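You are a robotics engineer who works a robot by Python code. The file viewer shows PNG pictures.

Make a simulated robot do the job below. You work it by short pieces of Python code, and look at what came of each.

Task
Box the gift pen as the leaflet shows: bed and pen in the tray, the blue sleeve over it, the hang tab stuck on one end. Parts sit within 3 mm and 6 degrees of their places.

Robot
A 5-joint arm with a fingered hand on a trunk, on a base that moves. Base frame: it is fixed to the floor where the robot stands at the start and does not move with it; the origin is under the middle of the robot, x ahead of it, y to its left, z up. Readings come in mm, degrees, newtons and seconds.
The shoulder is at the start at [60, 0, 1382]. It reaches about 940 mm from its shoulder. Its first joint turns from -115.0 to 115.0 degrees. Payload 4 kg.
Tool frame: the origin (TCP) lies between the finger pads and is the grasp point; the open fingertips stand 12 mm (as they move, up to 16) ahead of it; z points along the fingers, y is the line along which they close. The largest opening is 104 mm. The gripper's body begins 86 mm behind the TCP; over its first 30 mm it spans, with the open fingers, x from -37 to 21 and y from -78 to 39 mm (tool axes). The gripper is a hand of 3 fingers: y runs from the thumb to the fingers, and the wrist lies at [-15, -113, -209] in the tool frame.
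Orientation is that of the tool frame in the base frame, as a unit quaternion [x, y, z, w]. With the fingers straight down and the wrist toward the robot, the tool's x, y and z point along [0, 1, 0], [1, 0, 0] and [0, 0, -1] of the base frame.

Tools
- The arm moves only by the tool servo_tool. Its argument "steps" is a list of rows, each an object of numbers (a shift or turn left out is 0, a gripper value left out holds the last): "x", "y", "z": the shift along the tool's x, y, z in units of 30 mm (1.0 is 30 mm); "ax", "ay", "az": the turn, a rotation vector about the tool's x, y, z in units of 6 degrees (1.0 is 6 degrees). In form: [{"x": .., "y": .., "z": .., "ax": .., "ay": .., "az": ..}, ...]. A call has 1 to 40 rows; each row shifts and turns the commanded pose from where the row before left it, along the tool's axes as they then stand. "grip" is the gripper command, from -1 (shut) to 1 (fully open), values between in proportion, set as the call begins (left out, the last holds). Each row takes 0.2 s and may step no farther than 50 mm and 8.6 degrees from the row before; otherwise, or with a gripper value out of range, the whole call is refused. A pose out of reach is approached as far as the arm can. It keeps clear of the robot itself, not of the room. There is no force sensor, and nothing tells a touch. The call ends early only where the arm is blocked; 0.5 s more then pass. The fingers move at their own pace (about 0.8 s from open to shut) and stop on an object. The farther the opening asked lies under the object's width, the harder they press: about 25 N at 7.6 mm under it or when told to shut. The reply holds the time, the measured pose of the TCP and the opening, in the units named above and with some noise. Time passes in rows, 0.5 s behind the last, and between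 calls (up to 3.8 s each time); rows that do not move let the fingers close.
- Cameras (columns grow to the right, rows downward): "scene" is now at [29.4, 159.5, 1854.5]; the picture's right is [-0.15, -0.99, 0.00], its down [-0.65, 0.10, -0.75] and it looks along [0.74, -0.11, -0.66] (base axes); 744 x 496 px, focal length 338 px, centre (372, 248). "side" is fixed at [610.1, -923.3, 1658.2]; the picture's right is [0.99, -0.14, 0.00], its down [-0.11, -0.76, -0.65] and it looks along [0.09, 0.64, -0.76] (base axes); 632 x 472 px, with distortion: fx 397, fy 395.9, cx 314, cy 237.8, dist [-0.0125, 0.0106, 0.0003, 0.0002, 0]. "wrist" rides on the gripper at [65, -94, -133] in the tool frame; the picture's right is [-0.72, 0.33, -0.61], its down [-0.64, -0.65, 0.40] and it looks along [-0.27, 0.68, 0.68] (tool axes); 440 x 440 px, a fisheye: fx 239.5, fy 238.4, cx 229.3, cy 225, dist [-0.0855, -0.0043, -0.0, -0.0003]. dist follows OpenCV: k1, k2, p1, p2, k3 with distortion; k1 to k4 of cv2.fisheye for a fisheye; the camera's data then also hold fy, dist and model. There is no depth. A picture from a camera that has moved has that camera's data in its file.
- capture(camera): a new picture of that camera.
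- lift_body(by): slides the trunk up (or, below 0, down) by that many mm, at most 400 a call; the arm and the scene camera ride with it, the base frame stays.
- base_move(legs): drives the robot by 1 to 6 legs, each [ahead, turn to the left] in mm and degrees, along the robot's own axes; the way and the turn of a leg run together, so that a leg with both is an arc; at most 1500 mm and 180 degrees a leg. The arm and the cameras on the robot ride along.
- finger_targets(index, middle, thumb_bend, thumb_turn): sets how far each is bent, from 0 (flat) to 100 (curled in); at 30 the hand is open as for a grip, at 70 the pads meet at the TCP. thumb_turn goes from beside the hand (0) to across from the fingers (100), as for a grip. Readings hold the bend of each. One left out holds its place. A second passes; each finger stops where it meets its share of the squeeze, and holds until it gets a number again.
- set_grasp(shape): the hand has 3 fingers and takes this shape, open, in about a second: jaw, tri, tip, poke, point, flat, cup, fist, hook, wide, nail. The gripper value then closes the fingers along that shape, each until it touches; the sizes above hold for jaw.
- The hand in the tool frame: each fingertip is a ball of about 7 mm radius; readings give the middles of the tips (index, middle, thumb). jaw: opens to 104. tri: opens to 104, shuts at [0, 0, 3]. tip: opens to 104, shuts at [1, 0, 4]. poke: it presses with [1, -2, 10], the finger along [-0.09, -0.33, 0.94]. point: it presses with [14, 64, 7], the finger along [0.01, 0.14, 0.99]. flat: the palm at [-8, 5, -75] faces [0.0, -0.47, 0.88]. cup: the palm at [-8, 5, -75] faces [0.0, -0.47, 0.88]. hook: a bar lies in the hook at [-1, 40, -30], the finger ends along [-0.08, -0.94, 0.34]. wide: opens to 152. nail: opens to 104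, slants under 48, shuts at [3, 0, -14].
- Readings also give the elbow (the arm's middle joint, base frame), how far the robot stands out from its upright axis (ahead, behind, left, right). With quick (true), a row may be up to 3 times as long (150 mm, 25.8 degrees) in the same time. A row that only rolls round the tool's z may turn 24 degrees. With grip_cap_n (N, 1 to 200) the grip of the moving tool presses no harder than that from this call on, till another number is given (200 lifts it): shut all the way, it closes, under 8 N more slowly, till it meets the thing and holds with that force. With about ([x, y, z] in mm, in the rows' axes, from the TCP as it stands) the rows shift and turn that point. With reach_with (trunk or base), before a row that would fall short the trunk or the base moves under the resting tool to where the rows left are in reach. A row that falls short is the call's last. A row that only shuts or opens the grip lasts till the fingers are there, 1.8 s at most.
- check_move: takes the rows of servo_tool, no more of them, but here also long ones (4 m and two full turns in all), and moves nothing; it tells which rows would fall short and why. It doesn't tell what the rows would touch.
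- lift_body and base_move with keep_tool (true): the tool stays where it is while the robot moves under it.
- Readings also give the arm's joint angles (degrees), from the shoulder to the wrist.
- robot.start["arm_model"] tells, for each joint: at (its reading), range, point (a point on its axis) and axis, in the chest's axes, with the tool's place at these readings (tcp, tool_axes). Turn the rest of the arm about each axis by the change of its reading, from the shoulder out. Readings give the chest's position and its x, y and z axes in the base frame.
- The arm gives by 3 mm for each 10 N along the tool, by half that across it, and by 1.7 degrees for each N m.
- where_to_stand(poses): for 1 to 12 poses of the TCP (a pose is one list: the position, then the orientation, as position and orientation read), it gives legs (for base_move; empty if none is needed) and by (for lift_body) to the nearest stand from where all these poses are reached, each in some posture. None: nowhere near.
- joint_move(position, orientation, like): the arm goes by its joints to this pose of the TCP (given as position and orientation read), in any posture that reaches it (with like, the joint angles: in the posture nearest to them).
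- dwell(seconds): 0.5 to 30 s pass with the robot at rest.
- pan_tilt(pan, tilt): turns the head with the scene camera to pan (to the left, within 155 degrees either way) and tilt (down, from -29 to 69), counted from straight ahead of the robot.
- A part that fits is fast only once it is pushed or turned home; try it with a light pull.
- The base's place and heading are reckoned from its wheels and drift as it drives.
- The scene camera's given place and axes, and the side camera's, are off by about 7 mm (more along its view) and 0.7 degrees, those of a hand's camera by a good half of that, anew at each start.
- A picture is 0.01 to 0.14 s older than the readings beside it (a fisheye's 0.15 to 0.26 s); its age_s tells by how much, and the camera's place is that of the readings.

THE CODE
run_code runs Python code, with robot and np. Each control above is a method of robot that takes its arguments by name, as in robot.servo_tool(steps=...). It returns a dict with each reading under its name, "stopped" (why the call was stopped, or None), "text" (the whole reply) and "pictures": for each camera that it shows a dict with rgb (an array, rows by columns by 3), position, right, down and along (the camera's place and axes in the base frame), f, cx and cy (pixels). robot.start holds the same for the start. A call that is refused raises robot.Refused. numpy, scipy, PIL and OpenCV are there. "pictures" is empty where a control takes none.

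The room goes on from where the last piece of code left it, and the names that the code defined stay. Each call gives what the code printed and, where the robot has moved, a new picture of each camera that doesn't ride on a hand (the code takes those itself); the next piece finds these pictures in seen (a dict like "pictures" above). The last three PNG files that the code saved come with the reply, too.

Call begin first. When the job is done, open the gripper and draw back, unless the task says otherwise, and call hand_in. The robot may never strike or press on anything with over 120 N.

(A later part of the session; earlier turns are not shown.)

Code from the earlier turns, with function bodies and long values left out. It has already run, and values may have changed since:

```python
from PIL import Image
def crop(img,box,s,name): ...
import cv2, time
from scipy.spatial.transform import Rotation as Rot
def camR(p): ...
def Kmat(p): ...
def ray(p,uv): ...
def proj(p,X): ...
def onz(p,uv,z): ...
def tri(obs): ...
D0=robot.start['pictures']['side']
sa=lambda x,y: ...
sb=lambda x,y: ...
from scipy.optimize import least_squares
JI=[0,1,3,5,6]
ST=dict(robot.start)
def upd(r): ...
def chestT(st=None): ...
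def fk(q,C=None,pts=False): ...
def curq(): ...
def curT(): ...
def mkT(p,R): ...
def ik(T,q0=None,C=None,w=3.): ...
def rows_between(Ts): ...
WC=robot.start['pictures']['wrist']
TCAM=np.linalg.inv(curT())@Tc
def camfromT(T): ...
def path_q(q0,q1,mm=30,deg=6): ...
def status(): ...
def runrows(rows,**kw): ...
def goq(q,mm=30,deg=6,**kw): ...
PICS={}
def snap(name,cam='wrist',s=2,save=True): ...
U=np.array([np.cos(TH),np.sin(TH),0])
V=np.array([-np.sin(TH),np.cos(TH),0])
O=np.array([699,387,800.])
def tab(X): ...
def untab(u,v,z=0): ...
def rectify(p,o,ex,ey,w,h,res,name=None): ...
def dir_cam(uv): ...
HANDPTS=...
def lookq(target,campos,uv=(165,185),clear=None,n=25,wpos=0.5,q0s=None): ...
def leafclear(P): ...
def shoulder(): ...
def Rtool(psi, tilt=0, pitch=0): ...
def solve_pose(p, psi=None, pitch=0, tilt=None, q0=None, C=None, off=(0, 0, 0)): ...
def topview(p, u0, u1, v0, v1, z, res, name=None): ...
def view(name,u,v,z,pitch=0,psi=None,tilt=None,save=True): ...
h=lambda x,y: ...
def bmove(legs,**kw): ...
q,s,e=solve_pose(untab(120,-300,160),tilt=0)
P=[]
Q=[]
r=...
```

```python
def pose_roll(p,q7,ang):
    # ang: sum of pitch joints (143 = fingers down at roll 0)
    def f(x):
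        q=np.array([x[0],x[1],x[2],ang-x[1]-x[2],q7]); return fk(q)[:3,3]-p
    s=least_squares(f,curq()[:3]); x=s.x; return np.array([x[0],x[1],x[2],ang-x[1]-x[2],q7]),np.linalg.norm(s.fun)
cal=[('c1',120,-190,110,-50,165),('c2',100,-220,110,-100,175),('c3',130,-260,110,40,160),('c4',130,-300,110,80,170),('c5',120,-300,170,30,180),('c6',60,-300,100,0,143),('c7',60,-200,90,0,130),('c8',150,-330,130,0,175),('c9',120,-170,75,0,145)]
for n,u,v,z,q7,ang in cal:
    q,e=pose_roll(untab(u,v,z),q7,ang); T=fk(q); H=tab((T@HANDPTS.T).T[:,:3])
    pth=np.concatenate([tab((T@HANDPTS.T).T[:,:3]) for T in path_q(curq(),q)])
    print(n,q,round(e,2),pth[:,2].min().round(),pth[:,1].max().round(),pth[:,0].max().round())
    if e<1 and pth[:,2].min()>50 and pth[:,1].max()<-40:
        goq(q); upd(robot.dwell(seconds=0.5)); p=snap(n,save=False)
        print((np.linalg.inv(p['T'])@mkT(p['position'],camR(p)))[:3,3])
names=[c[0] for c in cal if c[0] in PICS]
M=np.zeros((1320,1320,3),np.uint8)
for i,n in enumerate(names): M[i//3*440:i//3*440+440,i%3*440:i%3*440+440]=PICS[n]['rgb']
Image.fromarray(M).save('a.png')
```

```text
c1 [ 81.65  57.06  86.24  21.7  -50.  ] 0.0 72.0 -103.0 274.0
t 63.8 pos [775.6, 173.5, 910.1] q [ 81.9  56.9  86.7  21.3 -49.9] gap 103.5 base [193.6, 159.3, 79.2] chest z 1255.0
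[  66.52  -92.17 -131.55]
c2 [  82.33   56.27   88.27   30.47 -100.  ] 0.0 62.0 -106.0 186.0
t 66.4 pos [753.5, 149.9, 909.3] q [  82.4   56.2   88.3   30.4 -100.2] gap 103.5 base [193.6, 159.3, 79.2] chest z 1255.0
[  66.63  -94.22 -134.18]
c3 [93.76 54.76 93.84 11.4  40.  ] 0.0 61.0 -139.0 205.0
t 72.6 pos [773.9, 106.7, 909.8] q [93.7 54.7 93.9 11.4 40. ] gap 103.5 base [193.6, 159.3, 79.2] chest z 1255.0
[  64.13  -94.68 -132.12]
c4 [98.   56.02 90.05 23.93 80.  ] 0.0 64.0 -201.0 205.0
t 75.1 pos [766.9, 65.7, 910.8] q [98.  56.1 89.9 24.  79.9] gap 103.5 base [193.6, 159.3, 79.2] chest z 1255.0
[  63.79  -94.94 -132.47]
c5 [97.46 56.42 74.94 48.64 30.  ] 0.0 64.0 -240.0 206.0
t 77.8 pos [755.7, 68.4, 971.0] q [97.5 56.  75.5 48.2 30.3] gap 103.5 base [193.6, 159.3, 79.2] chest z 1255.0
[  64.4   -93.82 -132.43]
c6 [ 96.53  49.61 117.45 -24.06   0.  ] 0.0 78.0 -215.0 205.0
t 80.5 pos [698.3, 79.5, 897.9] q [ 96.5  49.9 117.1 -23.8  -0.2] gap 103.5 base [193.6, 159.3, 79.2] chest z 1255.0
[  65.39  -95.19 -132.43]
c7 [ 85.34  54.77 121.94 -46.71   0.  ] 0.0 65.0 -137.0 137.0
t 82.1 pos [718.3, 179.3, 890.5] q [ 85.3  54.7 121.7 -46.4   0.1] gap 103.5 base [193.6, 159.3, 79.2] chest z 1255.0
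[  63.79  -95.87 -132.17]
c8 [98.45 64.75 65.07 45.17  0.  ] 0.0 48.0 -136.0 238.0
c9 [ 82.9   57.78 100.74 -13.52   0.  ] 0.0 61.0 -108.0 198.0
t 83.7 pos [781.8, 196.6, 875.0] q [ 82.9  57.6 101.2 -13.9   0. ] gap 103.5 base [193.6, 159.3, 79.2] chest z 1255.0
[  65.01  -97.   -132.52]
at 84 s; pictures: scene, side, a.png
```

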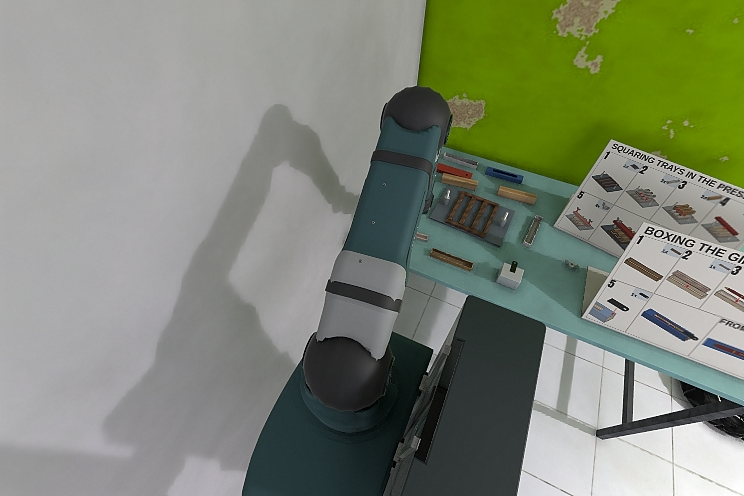

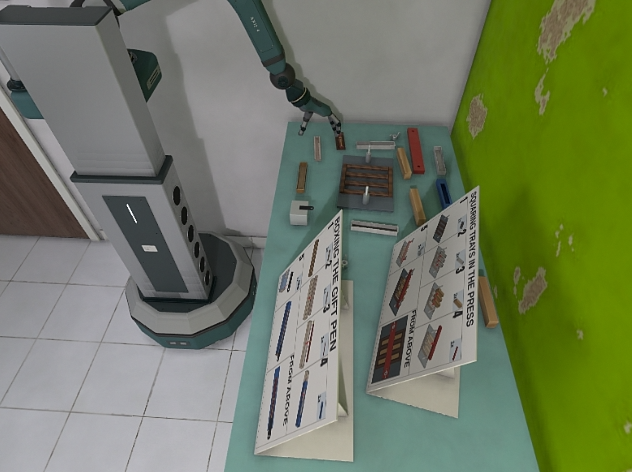

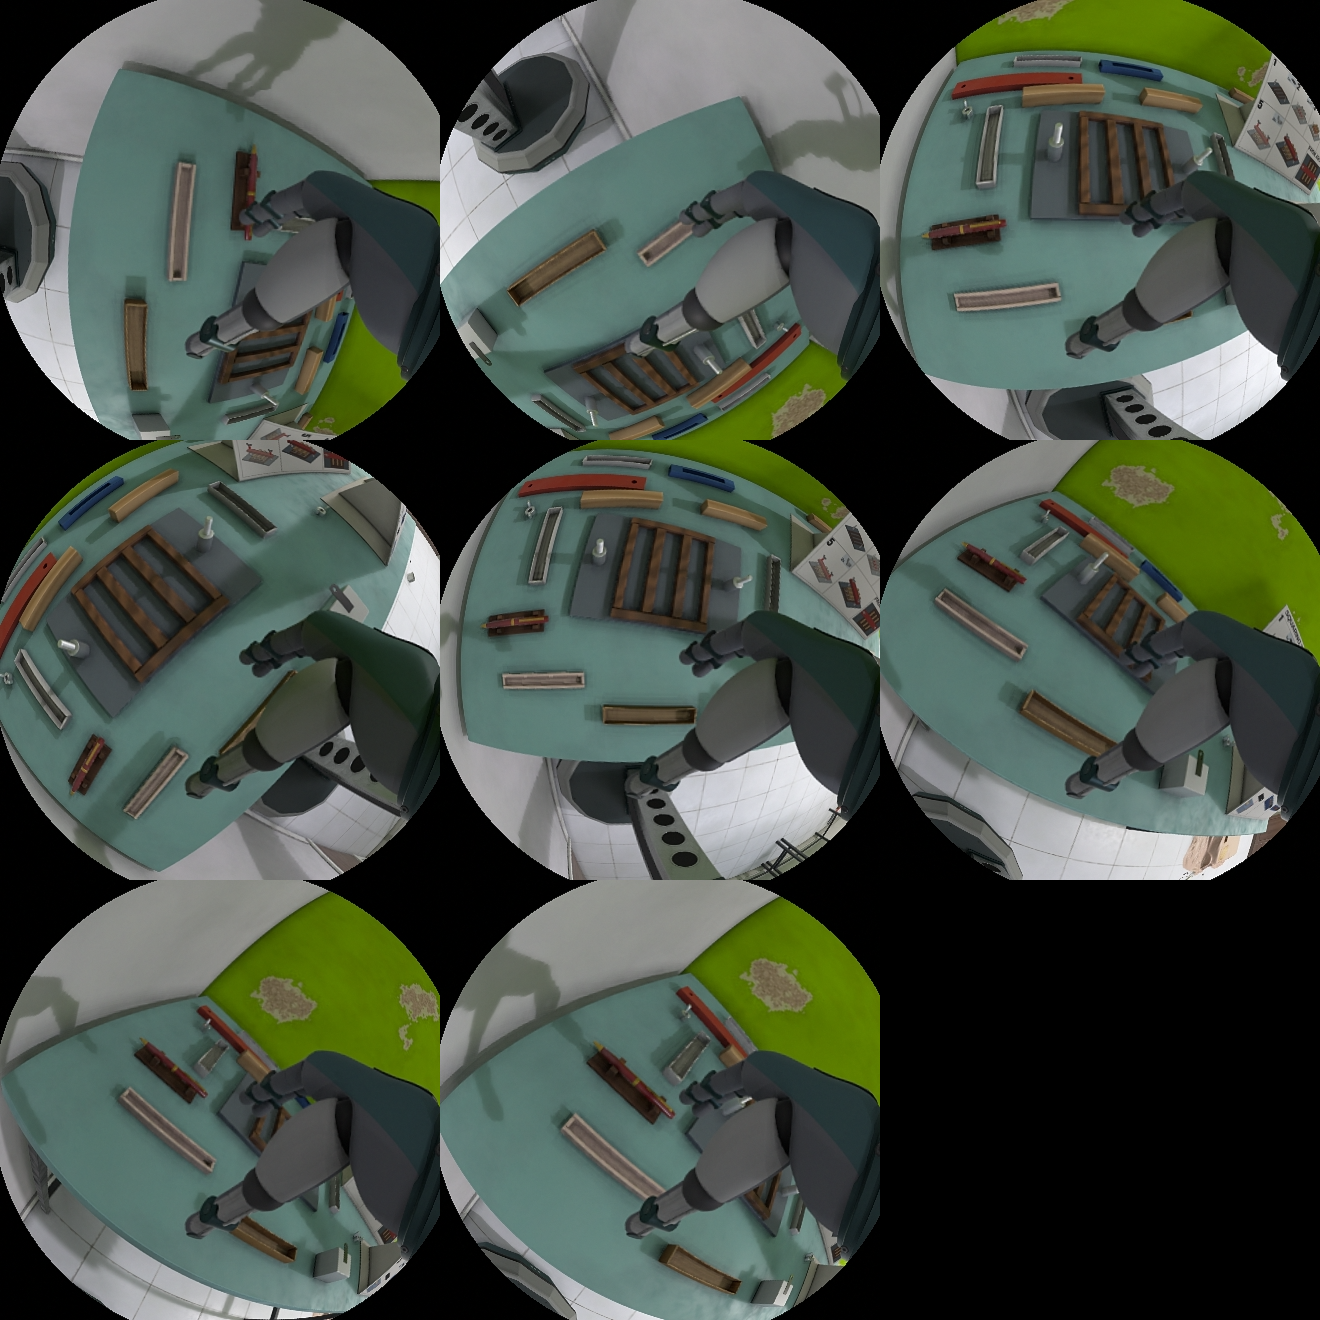

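```python
from scipy.ndimage import map_coordinates, gaussian_filter
HM=np.zeros((440,440),np.uint8)
cv2.fillPoly(HM,[(np.array([(475,415),(540,375),(610,350),(640,335),(760,370),(880,420),(880,780),(800,770),(790,715),(720,670),(695,585),(600,635),(540,670),(480,690),(480,710),(400,725),(365,705),(370,665),(410,628),(485,600),(505,560),(530,500),(560,470),(505,485),(478,450)])/2).astype(np.int32)],1)
yy,xx=np.mgrid[:440,:440]; RIM=(np.hypot(xx-229.3,yy-225)>222)|(xx<5)|(yy<5)|(xx>434)|(yy>434)
MASK_OPEN=(cv2.dilate(HM,np.ones((7,7),np.uint8))>0)|RIM
TB=np.eye(4); TB[:3,:3]=np.array([U,V,[0,0,1]]).T; TB[:3,3]=O; TBi=np.linalg.inv(TB)
def dT(x): return mkT(np.array(x[:3],float),Rot.from_rotvec(np.radians(x[3:6])).as_matrix())
def projM(M,X):
    c=(X-M[:3,3])@M[:3,:3]; r=np.hypot(c[:,0],c[:,1]); th=np.arctan2(r,c[:,2]); k=WC['dist']
    td=th*(1+k[0]*th**2+k[1]*th**4+k[2]*th**6+k[3]*th**8); td=np.where(th>1.4,9,td)
    return c[:,:2]*(td/np.maximum(r,1e-9))[:,None]*[239.5,238.4]+[229.3,225.]
# a box: pose B (origin at the middle of its bottom; x = width, y = length), size (W,L,H)
CORN=np.array([[sx,sy,sz] for sx in(-.5,.5) for sy in(-.5,.5) for sz in(0,1)])
EDG=[(i,j) for i in range(8) for j in range(i+1,8) if (CORN[i]!=CORN[j]).sum()==1]
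def sil_edges(B,size,cam):
    c=B[:3,:3].T@(cam-B[:3,3]); out=[]
    for i,j in EDG:
        vis=[]
        for ax in range(3):
            if CORN[i][ax]==CORN[j][ax]:
                hi=CORN[i][ax]>0; vis.append((c[ax]>CORN[i][ax]*size[ax]) if hi else (c[ax]<CORN[i][ax]*size[ax]))
        if vis[0]!=vis[1]: out.append((i,j))
    return out
def boxpts(B,size,L): return (L*size)@B[:3,:3].T+B[:3,3]
def chroma(p):
    if 'ch' not in p:
        a=p['rgb'].astype(float); p['ch']=np.stack([a[...,1]-a[...,0],(a[...,2]-a[...,1])*0.7],-1)
    return p['ch']
def sample_edges(p,M,B,size,rng_px=3,mask=None,step=3.,edges=None,chan=None,minq=4):
    mask=MASK_OPEN if mask is None else mask
    size=np.array(size,float); out=[]; ch=chroma(p) if chan is None else chan
    for i,j in (sil_edges(B,size,M[:3,3]) if edges is None else edges):
        ln=np.linalg.norm((CORN[i]-CORN[j])*size); n=int((ln-4)/step)
        if n<2: continue
        ts=np.linspace(2.5/ln,1-2.5/ln,n); L=CORN[i]+ts[:,None]*(CORN[j]-CORN[i])
        uv=projM(M,boxpts(B,size,L)); uv2=projM(M,boxpts(B,size,L+0.2/ln*(CORN[j]-CORN[i])))
        t=uv2-uv; t/=np.linalg.norm(t,axis=1,keepdims=True)+1e-12; nr=np.c_[-t[:,1],t[:,0]]
        ok=(uv>6).all(1)&(uv<433).all(1)
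        offs=np.arange(-rng_px-1.5,rng_px+1.51,0.25)
        for k in np.where(ok)[0]:
            if mask[int(uv[k,1]),int(uv[k,0])]: continue
            pts=uv[k]+offs[:,None,None]*nr[k]+np.array([-1.,0,1.])[None,:,None]*t[k]
            pr=np.stack([map_coordinates(ch[...,c],[pts[...,1],pts[...,0]],order=1).mean(1) for c in range(ch.shape[2])],-1)
            g=np.linalg.norm(pr[4:]-pr[:-4],axis=1); o=offs[2:-2]
            m=4+np.argmax(g[4:-4])
            if g[m]<minq or m in(4,len(g)-5): continue
            w=np.maximum(g[m-4:m+5]-0.4*g[m],0); d=(w*o[m-4:m+5]).sum()/w.sum()
            out.append(np.r_[L[k],uv[k]+d*nr[k],nr[k]])
    return np.array(out).reshape(-1,7)
def edge_res(M,B,size,S): return ((projM(M,boxpts(B,np.array(size),S[:,:3]))-S[:,3:5])*S[:,5:7]).sum(1)
def Bflat(u,v,yaw,z=0): return mkT(np.array([u,v,z],float),Rot.from_euler('z',yaw,degrees=True).as_matrix())
def draw(p,M,boxes,s=3,box=None,S=None):
    im=np.array(Image.fromarray(p['rgb']).resize((440*s,440*s),Image.BICUBIC))
    for B,size in boxes:
        for i,j in EDG:
            L=CORN[i]+np.linspace(0,1,20)[:,None]*(CORN[j]-CORN[i]); uv=(projM(M,boxpts(B,np.array(size,float),L))+0.5)*s-0.5
            if np.abs(uv).max()<440*s*1.5: cv2.polylines(im,[(uv*16).astype(np.int32)],False,(255,255,0),1,cv2.LINE_AA,4)
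    if S is not None:
        for a in S: cv2.circle(im,tuple((((a[3:5]+.5)*s-.5)*16).astype(int)),16,(255,0,0),-1,cv2.LINE_AA,4)
    if box is not None: im=im[box[1]*s:box[3]*s,box[0]*s:box[2]*s]
    return im
def Mrep(p): return TBi@mkT(p['position'],camR(p))
names=['v3','v4']+names
a=topview(PICS['c5'],-10,560,-560,10,14,2.2,'a.png')
print(tab(tri([(PICS['v3'],h(190,394)),(PICS['v4'],h(178,569))])[0]),tab(tri([(PICS['v3'],h(380,541)),(PICS['v4'],h(378,719))])[0]))
```

```text
[ 118.55 -102.24   15.98] [ 127.84 -230.29   14.83]
at 84 s; pictures: a.png
```

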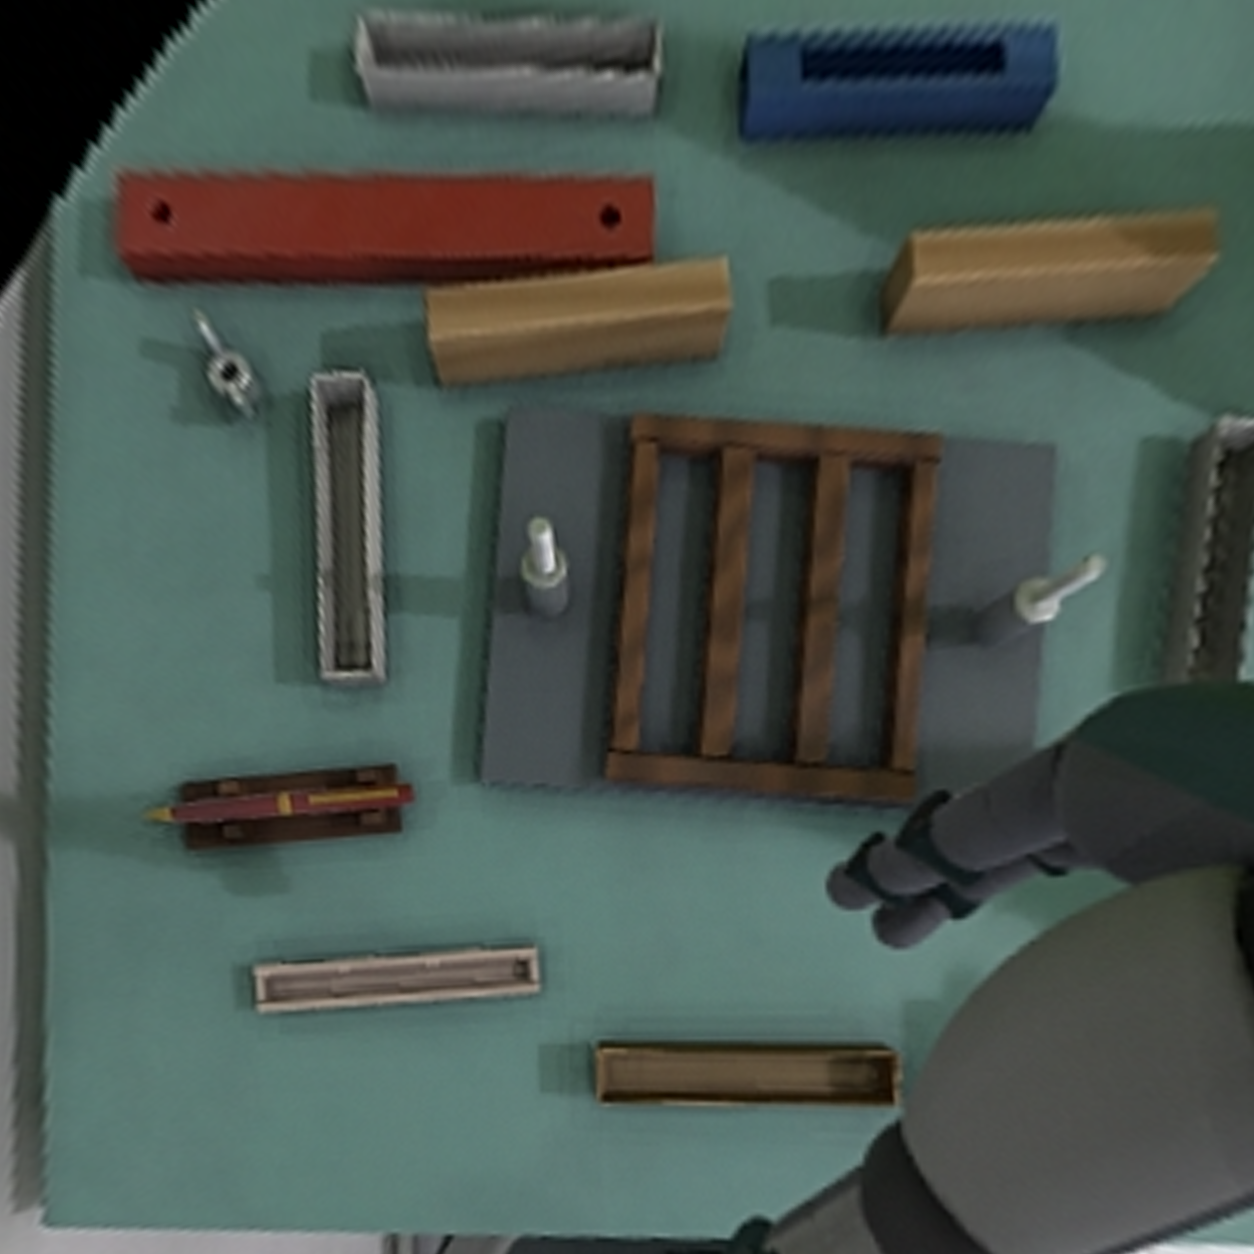

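```python
OB={'bed':[115.5,-169,4,21,129,14],'tray':[72,-329,-0.5,25,134,20],'plate':[282,-339,-4,170,250,12],'table':[300,-625,0,600,1230,0.]}
def Mfk(p): return TBi@fk(np.array(p['st']['joint angles'])[JI],chestT(p['st']))@TCAM
def Mtcp(p): return TBi@p['T']@TCAM
def obj_box(n,o,zt):
    if n=='table': return Bflat(o[0],o[1],o[2],zt-25),np.array([600,1230,25.])
    return Bflat(o[0],o[1],o[2],zt),np.array(o[3:6])
def ba(names,src,iters=(6,3,2),sp=1.0,sr=0.3,OB0=None):
    on=list(OB); x=np.r_[np.zeros(7),np.concatenate([OB[n] for n in on]),np.zeros(6*len(names))]; x0=x.copy(); k0=7+6*len(on)
    M0=[src(PICS[n]) for n in names]
    def Ms(x): return [M0[i]@dT(x[:6])@dT(x[k0+6*i:k0+6*i+6]) for i in range(len(names))]
    for rg in iters:
        SS=[]
        for i,M in enumerate(Ms(x)):
            for j,n in enumerate(on):
                B,sz=obj_box(n,x[7+6*j:13+6*j],x[6])
                ed=None
                if n=='table': ed=[e for e in sil_edges(B,sz,M[:3,3]) if (CORN[e[0]][0]==CORN[e[1]][0]==-.5) or (CORN[e[0]][1]==CORN[e[1]][1]==.5)]
                S=sample_edges(PICS[names[i]],M,B,sz,rg,edges=ed,step={'table':12,'plate':8}.get(n,3))
                if n=='plate' and len(S): S=S[(S[:,0]<0.49)]
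                if len(S): SS.append((i,j,S))
        def f(x):
            M=Ms(x); r=[]
            for i,j,S in SS:
                B,sz=obj_box(on[j],x[7+6*j:13+6*j],x[6]); e=edge_res(M[i],B,sz,S)/0.4
                r.append(np.sign(e)*np.sqrt(np.log1p(e*e)))
            r.append(x[:3]/4); r.append(x[3:6]/0.5); r.append((x[7:k0]-x0[7:k0])/30)
            r.append((x[k0:].reshape(-1,6)/[sp,sp,sp,sr,sr,sr]).ravel()*2)
            return np.concatenate(r)
        s=least_squares(f,x,max_nfev=25); x=s.x
    print('cost',s.cost,'n',len(s.fun),'handeye',x[:6],'zt',x[6])
    for j,n in enumerate(on): print(n,x[7+6*j:13+6*j])
    print('view rms',x[k0:].reshape(-1,6).std(0))
    return x,Ms(x),SS
t0=time.time()
xr,MSr,SSr=ba(names,Mrep); print(time.time()-t0)
print(xr[31:].reshape(-1,6))
on=list(OB)
ims=[draw(PICS[names[i]],MSr[i],[obj_box(n,xr[7+6*j:13+6*j],xr[6]) for j,n in enumerate(on)],S=np.concatenate([S for a,b,S in SSr if a==i])) for i in (2,9)]
Image.fromarray(ims[0]).save('a.png');Image.fromarray(ims[1]).save('b.png')
```

```text
cost 286.2376518100695 n 2598 handeye [-5.02  0.19  5.34 -0.12 -0.46 -0.39] zt -0.8021167731183545
bed [ 111.65 -164.36    4.47   20.97  128.76    8.65]
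tray [  69.72 -323.56   -0.09   23.98  134.75   15.37]
plate [ 294.03 -334.01   -3.66  188.34  252.8     6.64]
table [ 288.75 -612.86   -0.27  600.   1230.     -0.  ]
view rms [0.3  0.46 0.7  0.05 0.1  0.06]
20.51944398880005
[[-0.04  0.63  0.35  0.01  0.01 -0.1 ]
 [-0.6   0.69  0.68  0.03 -0.07 -0.04]
 [ 0.23  0.24 -0.83 -0.02 -0.04  0.06]
 [ 0.03 -0.54  0.87  0.05  0.04  0.1 ]
 [ 0.02  0.43 -0.64 -0.01 -0.01  0.06]
 [-0.38 -0.45  0.23 -0.04  0.19 -0.  ]
 [ 0.33 -0.14 -0.99 -0.04  0.08 -0.07]
 [-0.   -0.17 -0.4   0.11 -0.15 -0.02]
 [-0.14 -0.66 -0.29 -0.05 -0.15 -0.03]
 [ 0.47 -0.03  1.1  -0.05  0.07  0.02]]
at 84 s; pictures: a.png, b.png
```

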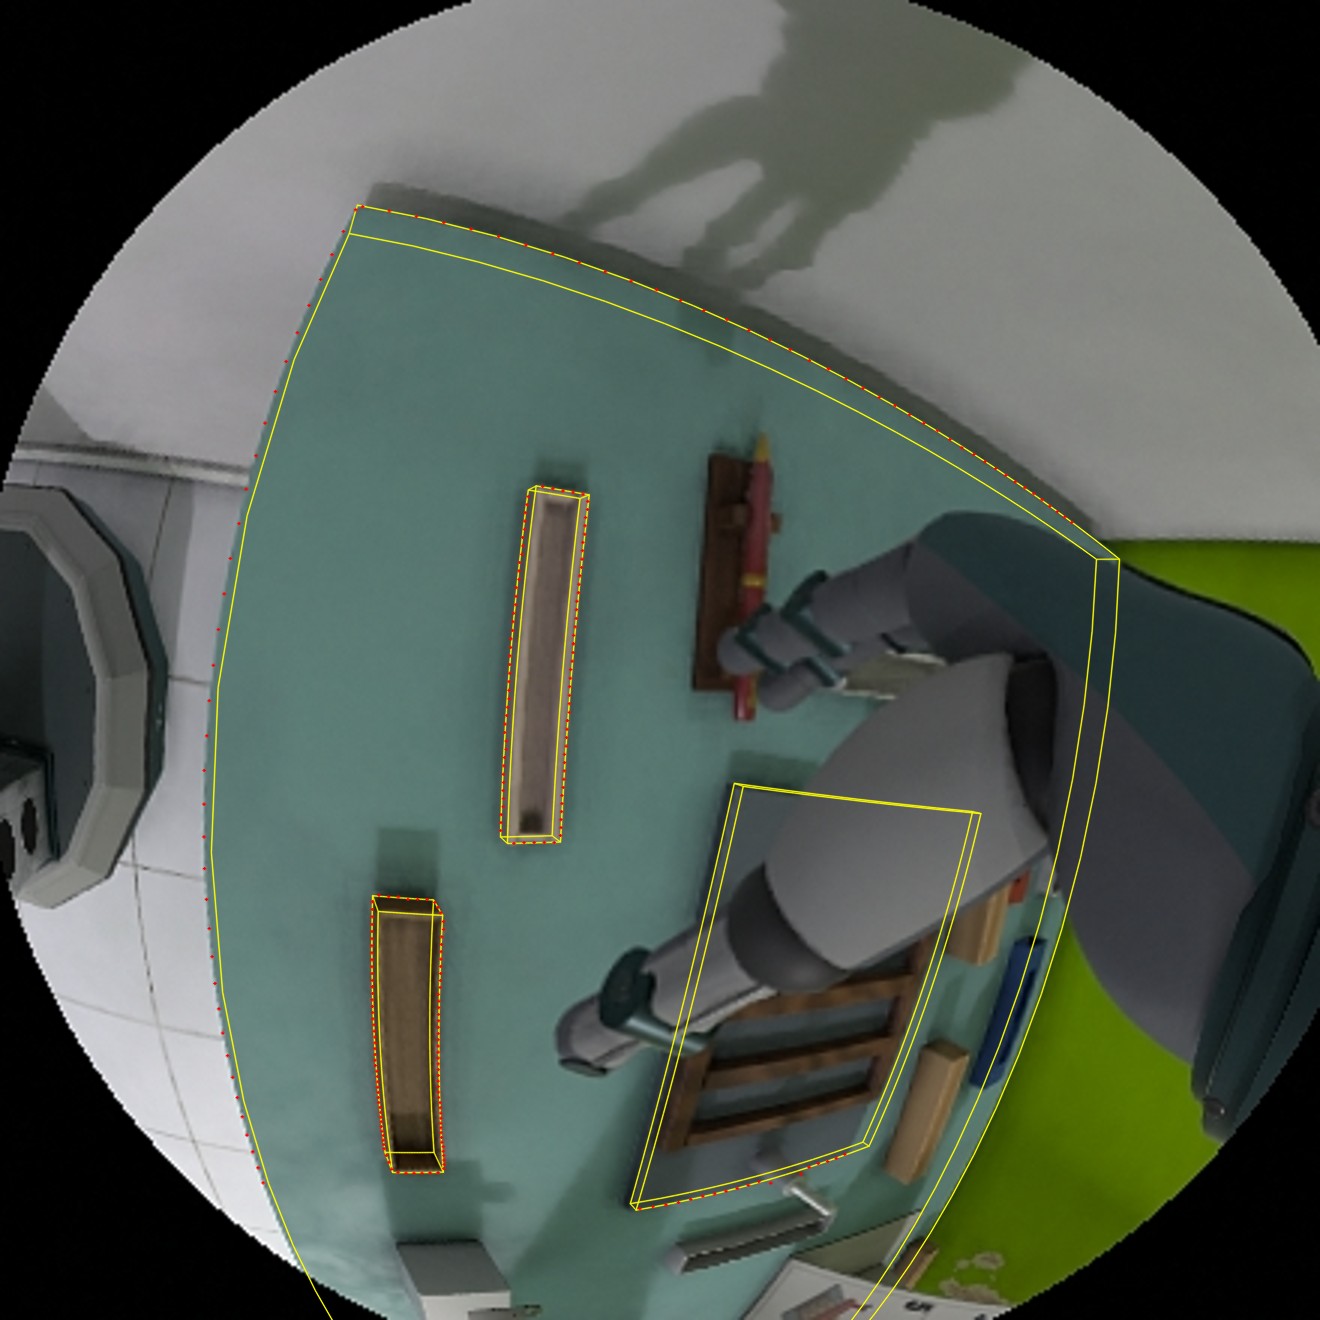

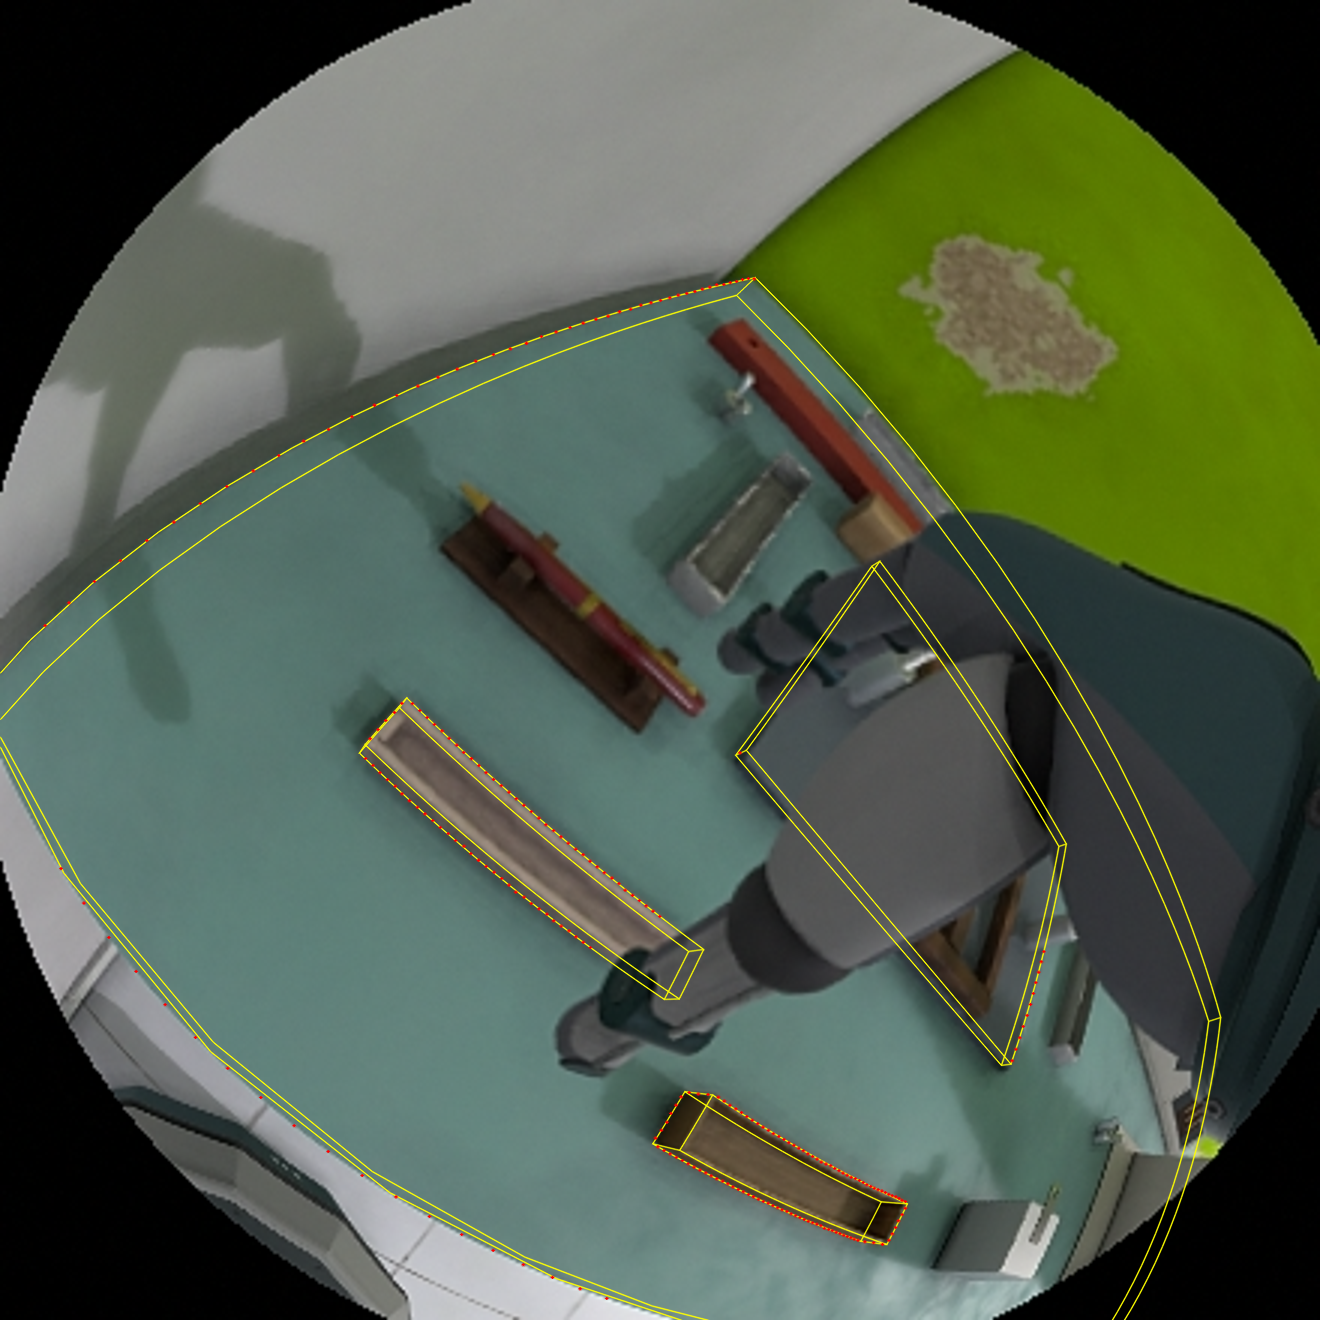

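```python
for j,n in enumerate(on): OB[n]=list(xr[7+6*j:13+6*j])
xf,MSf,_=ba(names,Mfk,iters=(6,2)); xt,MSt,_=ba(names,Mtcp,iters=(6,2))
TCn=[np.linalg.inv(PICS[n]['T'])@mkT(PICS[n]['position'],camR(PICS[n])) for n in names]
TCN=mkT(np.mean([T[:3,3] for T in TCn],0),Rot.from_matrix([T[:3,:3] for T in TCn]).mean().as_matrix()); print(TCN)
cands={'rep':TCN@dT(xr[:6]),'fk':TCAM@dT(xf[:6]),'tcp':TCAM@dT(xt[:6])}
for k,v in cands.items(): print(k,v[:3,3],np.degrees(Rot.from_matrix(TCN[:3,:3].T@v[:3,:3]).as_rotvec()))
def drawtips(p,TC,s=6,box=(170,170,330,380),tips=None):
    im=np.array(Image.fromarray(p['rgb']).resize((440*s,440*s),Image.BICUBIC))
    for t in np.array(p['st']['fingertips'] if tips is None else tips):
        d=t-TC[:3,3]; a=np.cross(d,[0,0,1]);a/=np.linalg.norm(a);b=np.cross(d,a);b/=np.linalg.norm(b)
        an=np.linspace(0,6.283,40)[:,None]; uv=(projM(TC,t+7*(np.cos(an)*a+np.sin(an)*b))+.5)*s-.5
        cv2.polylines(im,[(uv*16).astype(np.int32)],False,(255,255,0),1,cv2.LINE_AA,4)
    return im[box[1]*s:box[3]*s,box[0]*s:box[2]*s]
Image.fromarray(np.concatenate([drawtips(PICS['c4'],TCN,s=5),drawtips(PICS['c4'],cands['rep'],s=5)],1)).save('a.png')
```

```text
cost 252.77864059668664 n 2618 handeye [-4.97 -1.31  5.66 -0.16 -0.42 -0.15] zt 0.8169422635629965
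bed [ 113.5  -164.04    4.27   20.92  128.31    8.47]
tray [  71.24 -322.47   -0.27   23.95  134.28   15.07]
plate [ 291.42 -333.18   -3.97  191.58  251.53    6.85]
table [ 289.73 -613.78   -0.44  600.   1230.     -0.  ]
view rms [0.19 0.34 0.41 0.05 0.1  0.04]
cost 288.75460440474615 n 2589 handeye [-4.34 -1.67  3.1  -0.11 -0.41 -0.2 ] zt 1.657961347440656
bed [ 112.53 -164.39    4.35   21.01  129.18    8.73]
tray [  70.19 -323.94   -0.19   24.02  135.04   15.48]
plate [ 298.11 -334.87   -3.87  195.38  252.98    7.2 ]
table [ 288.51 -612.62   -0.36  600.   1230.     -0.  ]
view rms [0.31 0.4  0.61 0.09 0.07 0.09]
[[  -0.72   -0.64   -0.27   65.02]
 [   0.33   -0.65    0.68  -94.73]
 [  -0.61    0.4     0.68 -132.42]
 [   0.      0.      0.      1.  ]]
rep [  67.08  -92.84 -125.65] [-0.12 -0.46 -0.39]
fk [  66.7   -91.92 -126.36] [-0.2  -0.46 -0.24]
tcp [  67.17  -93.22 -128.63] [-0.16 -0.44 -0.29]
at 84 s; pictures: a.png
```

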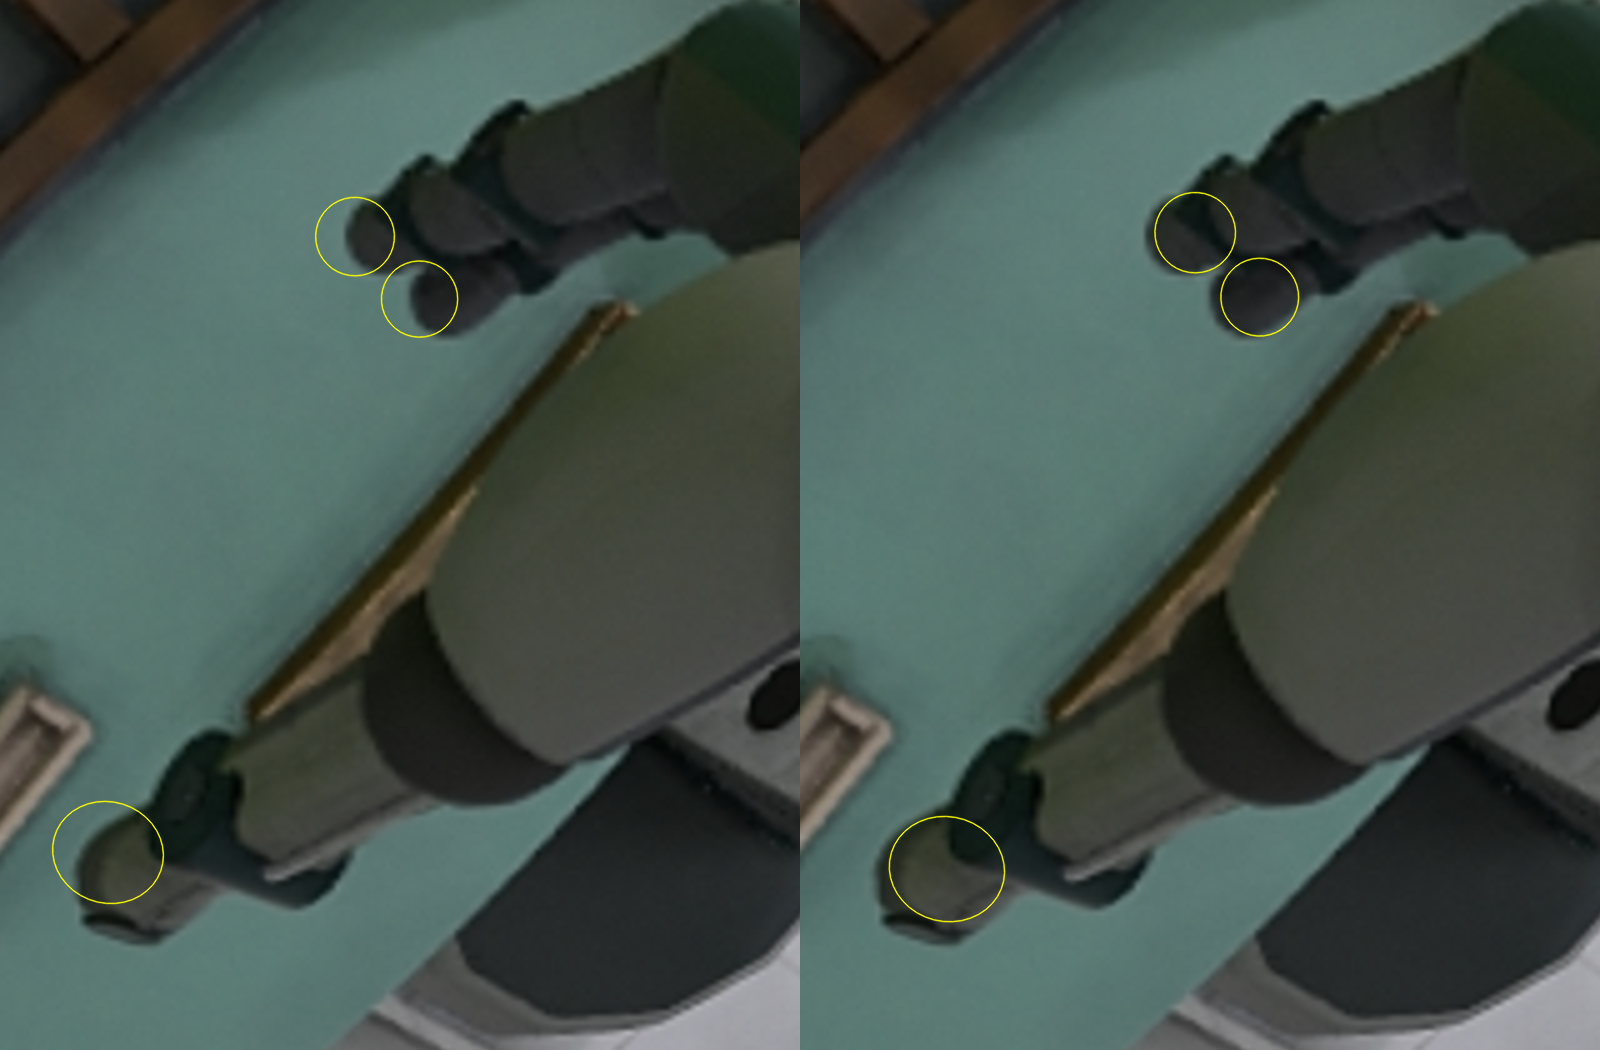

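```python
TC=cands['fk'].copy(); ZT=0.8
def Tfk(st=None):
    st=st or ST
    return fk(np.array(st['joint angles'])[JI],chestT(st))
def Mcam(p): return TBi@Tfk(p['st'])@TC
def Pc(p):
    M=TB@Mcam(p); q=dict(p); q.update(position=M[:3,3],right=M[:3,0],down=M[:3,1],along=M[:3,2]); return q
def grip(g,n=1,**kw):
    r=upd(robot.servo_tool(steps=[{}]*n,grip=g,**kw)); print('gap',ST['finger_gap'],'bend',ST['bend'],'tips',ST['fingertips'],r['stopped'] or ''); return r
FT={}; ims=[]
for sh in ['jaw','tip','nail']:
    upd(robot.set_grasp(shape=sh)); print(sh); FT[sh]=[]
    for g in [-0.2,-0.4,-0.6,-0.8]:
        grip(g,3); FT[sh].append((g,ST['finger_gap'],ST['fingertips']))
        if g==-0.6:
            p=snap('h_'+sh,save=False); ims.append(drawtips(p,TC,s=4,box=(170,160,340,350)))
Image.fromarray(np.concatenate(ims,1)).save('a.png')
```

```text
jaw
gap 42.5 bend [54.0, 54.0, 54.0, 100.0] tips [[6.2, 28.2, 4.5], [-11.3, 27.5, 4.0], [0.0, -29.1, 3.4]] 
gap 30.0 bend [58.0, 58.0, 58.0, 100.0] tips [[5.4, 22.1, 4.0], [-10.2, 21.5, 4.3], [0.3, -23.6, 2.4]] 
gap 19.5 bend [62.0, 62.0, 63.0, 100.0] tips [[6.0, 16.9, 3.3], [-11.0, 18.1, 3.9], [0.0, -18.4, 2.8]] 
gap 10.2 bend [65.0, 66.0, 66.0, 100.0] tips [[5.5, 13.1, 4.0], [-10.4, 12.2, 4.6], [0.1, -13.1, 3.1]] 
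tip
gap 42.0 bend [54.0, 93.0, 54.0, 100.0] tips [[0.8, 28.6, 4.1], [-9.1, -3.6, -48.5], [0.4, -27.6, 3.0]] 
gap 33.6 bend [58.0, 93.0, 57.0, 100.0] tips [[0.0, 21.9, 4.8], [-9.0, -3.0, -47.3], [0.0, -24.3, 1.9]] 
gap 21.0 bend [62.0, 93.0, 62.0, 100.0] tips [[0.4, 17.2, 4.2], [-8.9, -4.4, -48.1], [0.3, -18.1, 2.6]] 
gap 7.7 bend [65.0, 93.0, 67.0, 100.0] tips [[1.4, 11.7, 4.6], [-8.9, -4.4, -48.1], [-0.2, -11.9, 4.2]] 
nail
gap 41.4 bend [64.0, 93.0, 42.0, 100.0] tips [[2.6, 28.0, -13.9], [-8.9, -4.4, -48.1], [1.0, -28.7, -15.2]] 
gap 31.3 bend [70.0, 93.0, 50.0, 100.0] tips [[1.8, 22.5, -13.4], [-8.9, -4.4, -48.1], [2.6, -23.2, -15.3]] 
gap 19.9 bend [72.0, 93.0, 50.0, 100.0] tips [[2.0, 17.7, -12.7], [-8.9, -4.4, -48.1], [2.2, -18.0, -15.3]] 
gap 9.9 bend [74.0, 93.0, 50.0, 100.0] tips [[2.8, 11.5, -13.8], [-8.9, -4.4, -48.1], [2.3, -12.8, -14.7]]
at 104 s; pictures: scene, side
```

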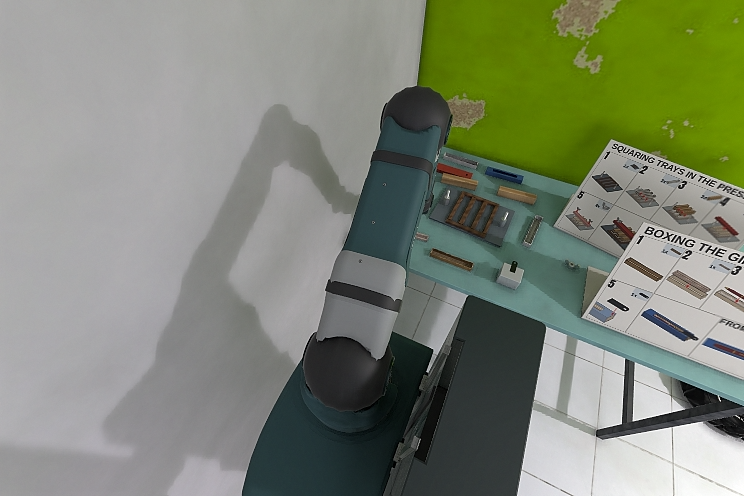

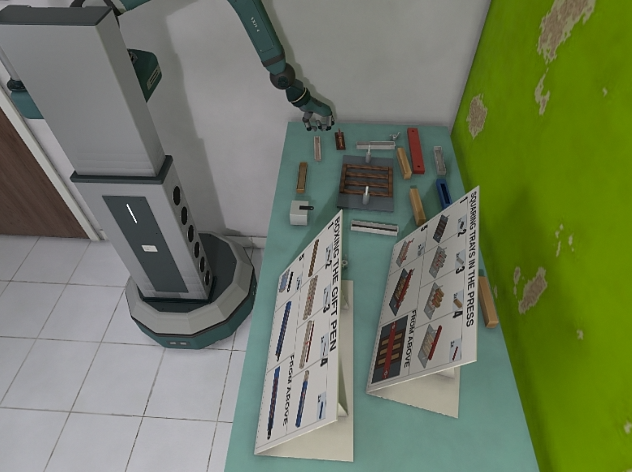

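View /workdir/runs/start0/a.png

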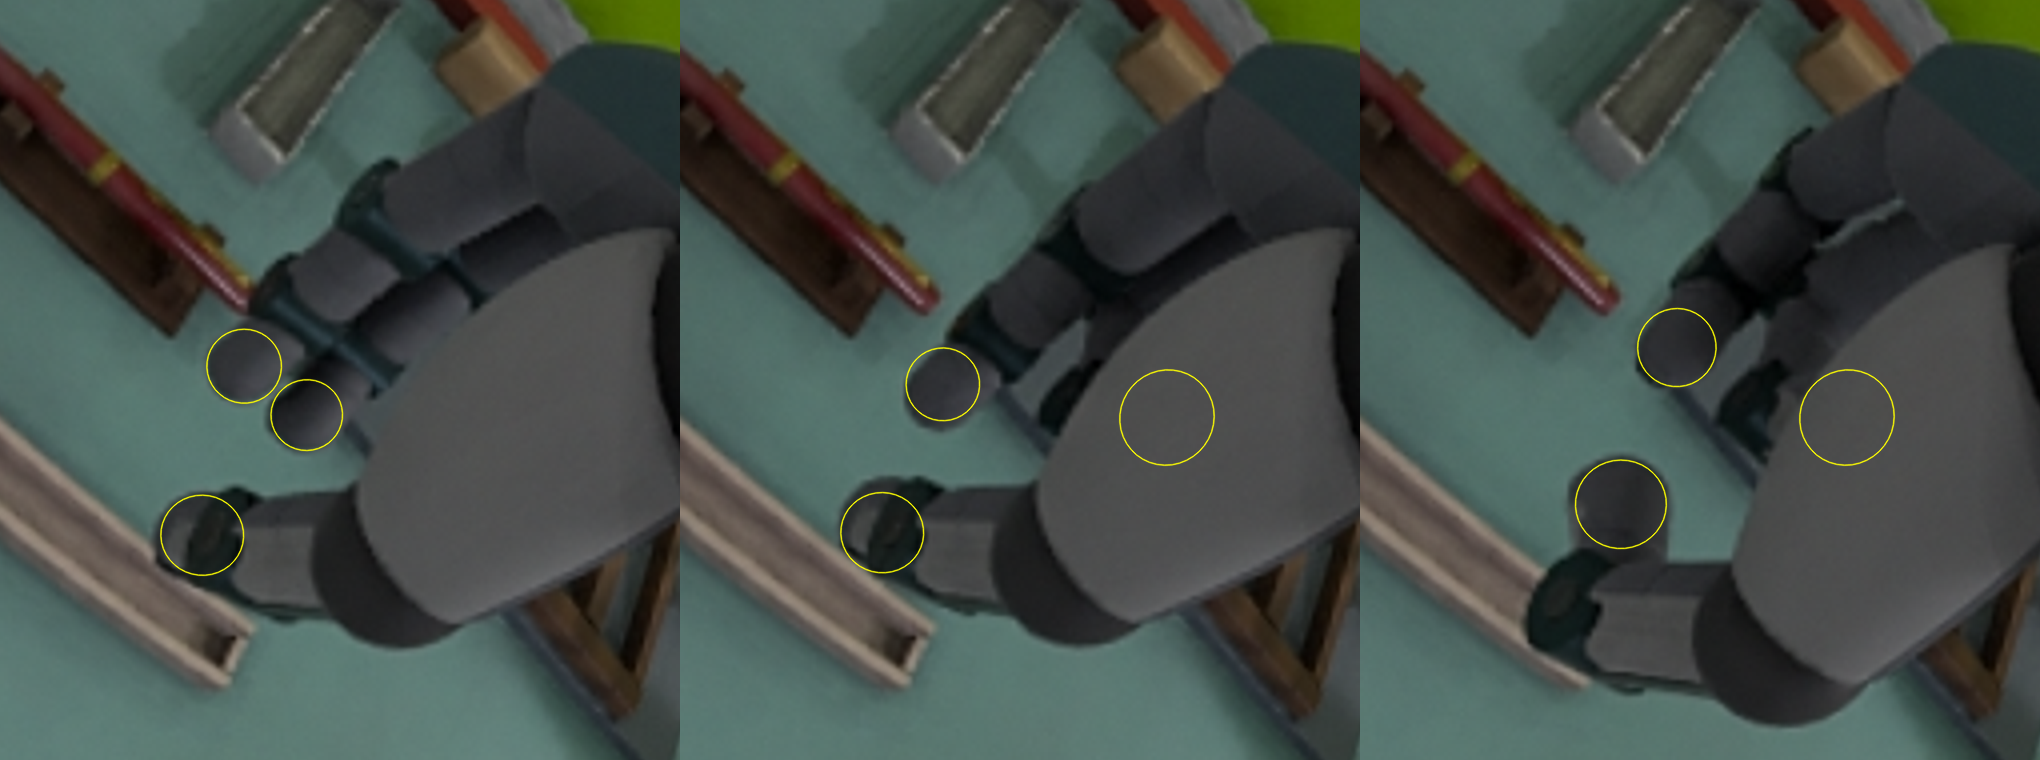

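```python
upd(robot.set_grasp(shape='jaw')); grip(-0.3,2)
view('l0',60,-220,70,pitch=-15,save=False)
view('l1',55,-200,32,pitch=-28,save=False)
view('l0b',40,-260,45,pitch=-28,save=False)
view('l2',25,-370,32,pitch=-28,save=False)
def zoom(p,box,s=5,name=None):
    im=Image.fromarray(p['rgb']).crop(box); im=im.resize((im.width*s,im.height*s),Image.BICUBIC)
    if name: im.save(name)
    return np.array(im)
def persp(p,target,fov=45,W=1200,H=600,name=None,boxes=(),up=(0,0,1),M=None,gain=1.0):
    # upright pinhole view toward target (table coords)
    M=Mcam(p) if M is None else M; o=M[:3,3]; z=np.array(target,float)-o; z/=np.linalg.norm(z); x=np.cross(z,up); x/=np.linalg.norm(x); y=np.cross(z,x); f=W/2/np.tan(np.radians(fov/2))
    gx,gy=np.meshgrid(np.arange(W)-W/2,np.arange(H)-H/2); X=o+gx[...,None]/f*x+gy[...,None]/f*y+z
    uv=projM(M,X.reshape(-1,3)).reshape(H,W,2).astype(np.float32); im=cv2.remap(p['rgb'],uv[...,0],uv[...,1],cv2.INTER_CUBIC)
    im=np.clip(im*gain,0,255).astype(np.uint8)
    def pj(X):
        d=np.array(X,float).reshape(-1,3)-o; return np.c_[d@x/(d@z)*f+W/2,d@y/(d@z)*f+H/2]
    for B,size in boxes:
        c=pj(boxpts(B,np.array(size,float),CORN))
        for i,j in EDG: cv2.line(im,tuple((c[i]*16).astype(int)),tuple((c[j]*16).astype(int)),(255,255,0),1,cv2.LINE_AA,4)
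    if name: Image.fromarray(im).save(name)
    persp.last=(o,x,y,z,f,W,H); persp.pj=pj
    return im
BED=(Bflat(113.5,-164.04,4.27,ZT),np.array([20.9,128.3,8.5])); TRAY=(Bflat(71.24,-322.47,-0.27,ZT),np.array([24,134.3,15.1]))
persp(PICS['l1'],(140,-145,10),50,1400,800,'b.png',gain=1.3); persp(PICS['l2'],(71,-322,8),55,1400,700,'c.png',gain=1.3);
```

```text
gap 35.6 bend [56.0, 56.0, 56.0, 100.0] tips [[7.0, 24.8, 3.8], [-10.5, 24.7, 3.5], [0.2, -26.5, 2.9]] 
t 108.3 pos [713.3, 159.0, 870.0] q [ 87.6  58.9 121.  -51.8   0. ] gap 36.1 base [193.6, 159.3, 79.2] chest z 1255.0
t 109.7 pos [713.0, 179.1, 833.4] q [ 85.3  72.7 117.2 -74.8   0. ] gap 36.1 base [193.6, 159.3, 79.2] chest z 1255.0
t 111.3 pos [686.2, 124.5, 844.1] q [ 92.   71.1 121.5 -77.5   0.2] gap 36.1 base [193.6, 159.3, 79.2] chest z 1255.0
t 113.1 pos [649.8, 18.3, 830.4] q [105.1  73.6 119.9 -78.7   0.3] gap 36.1 base [193.6, 159.3, 79.2] chest z 1255.0
at 114 s; pictures: scene, side, b.png, c.png
```

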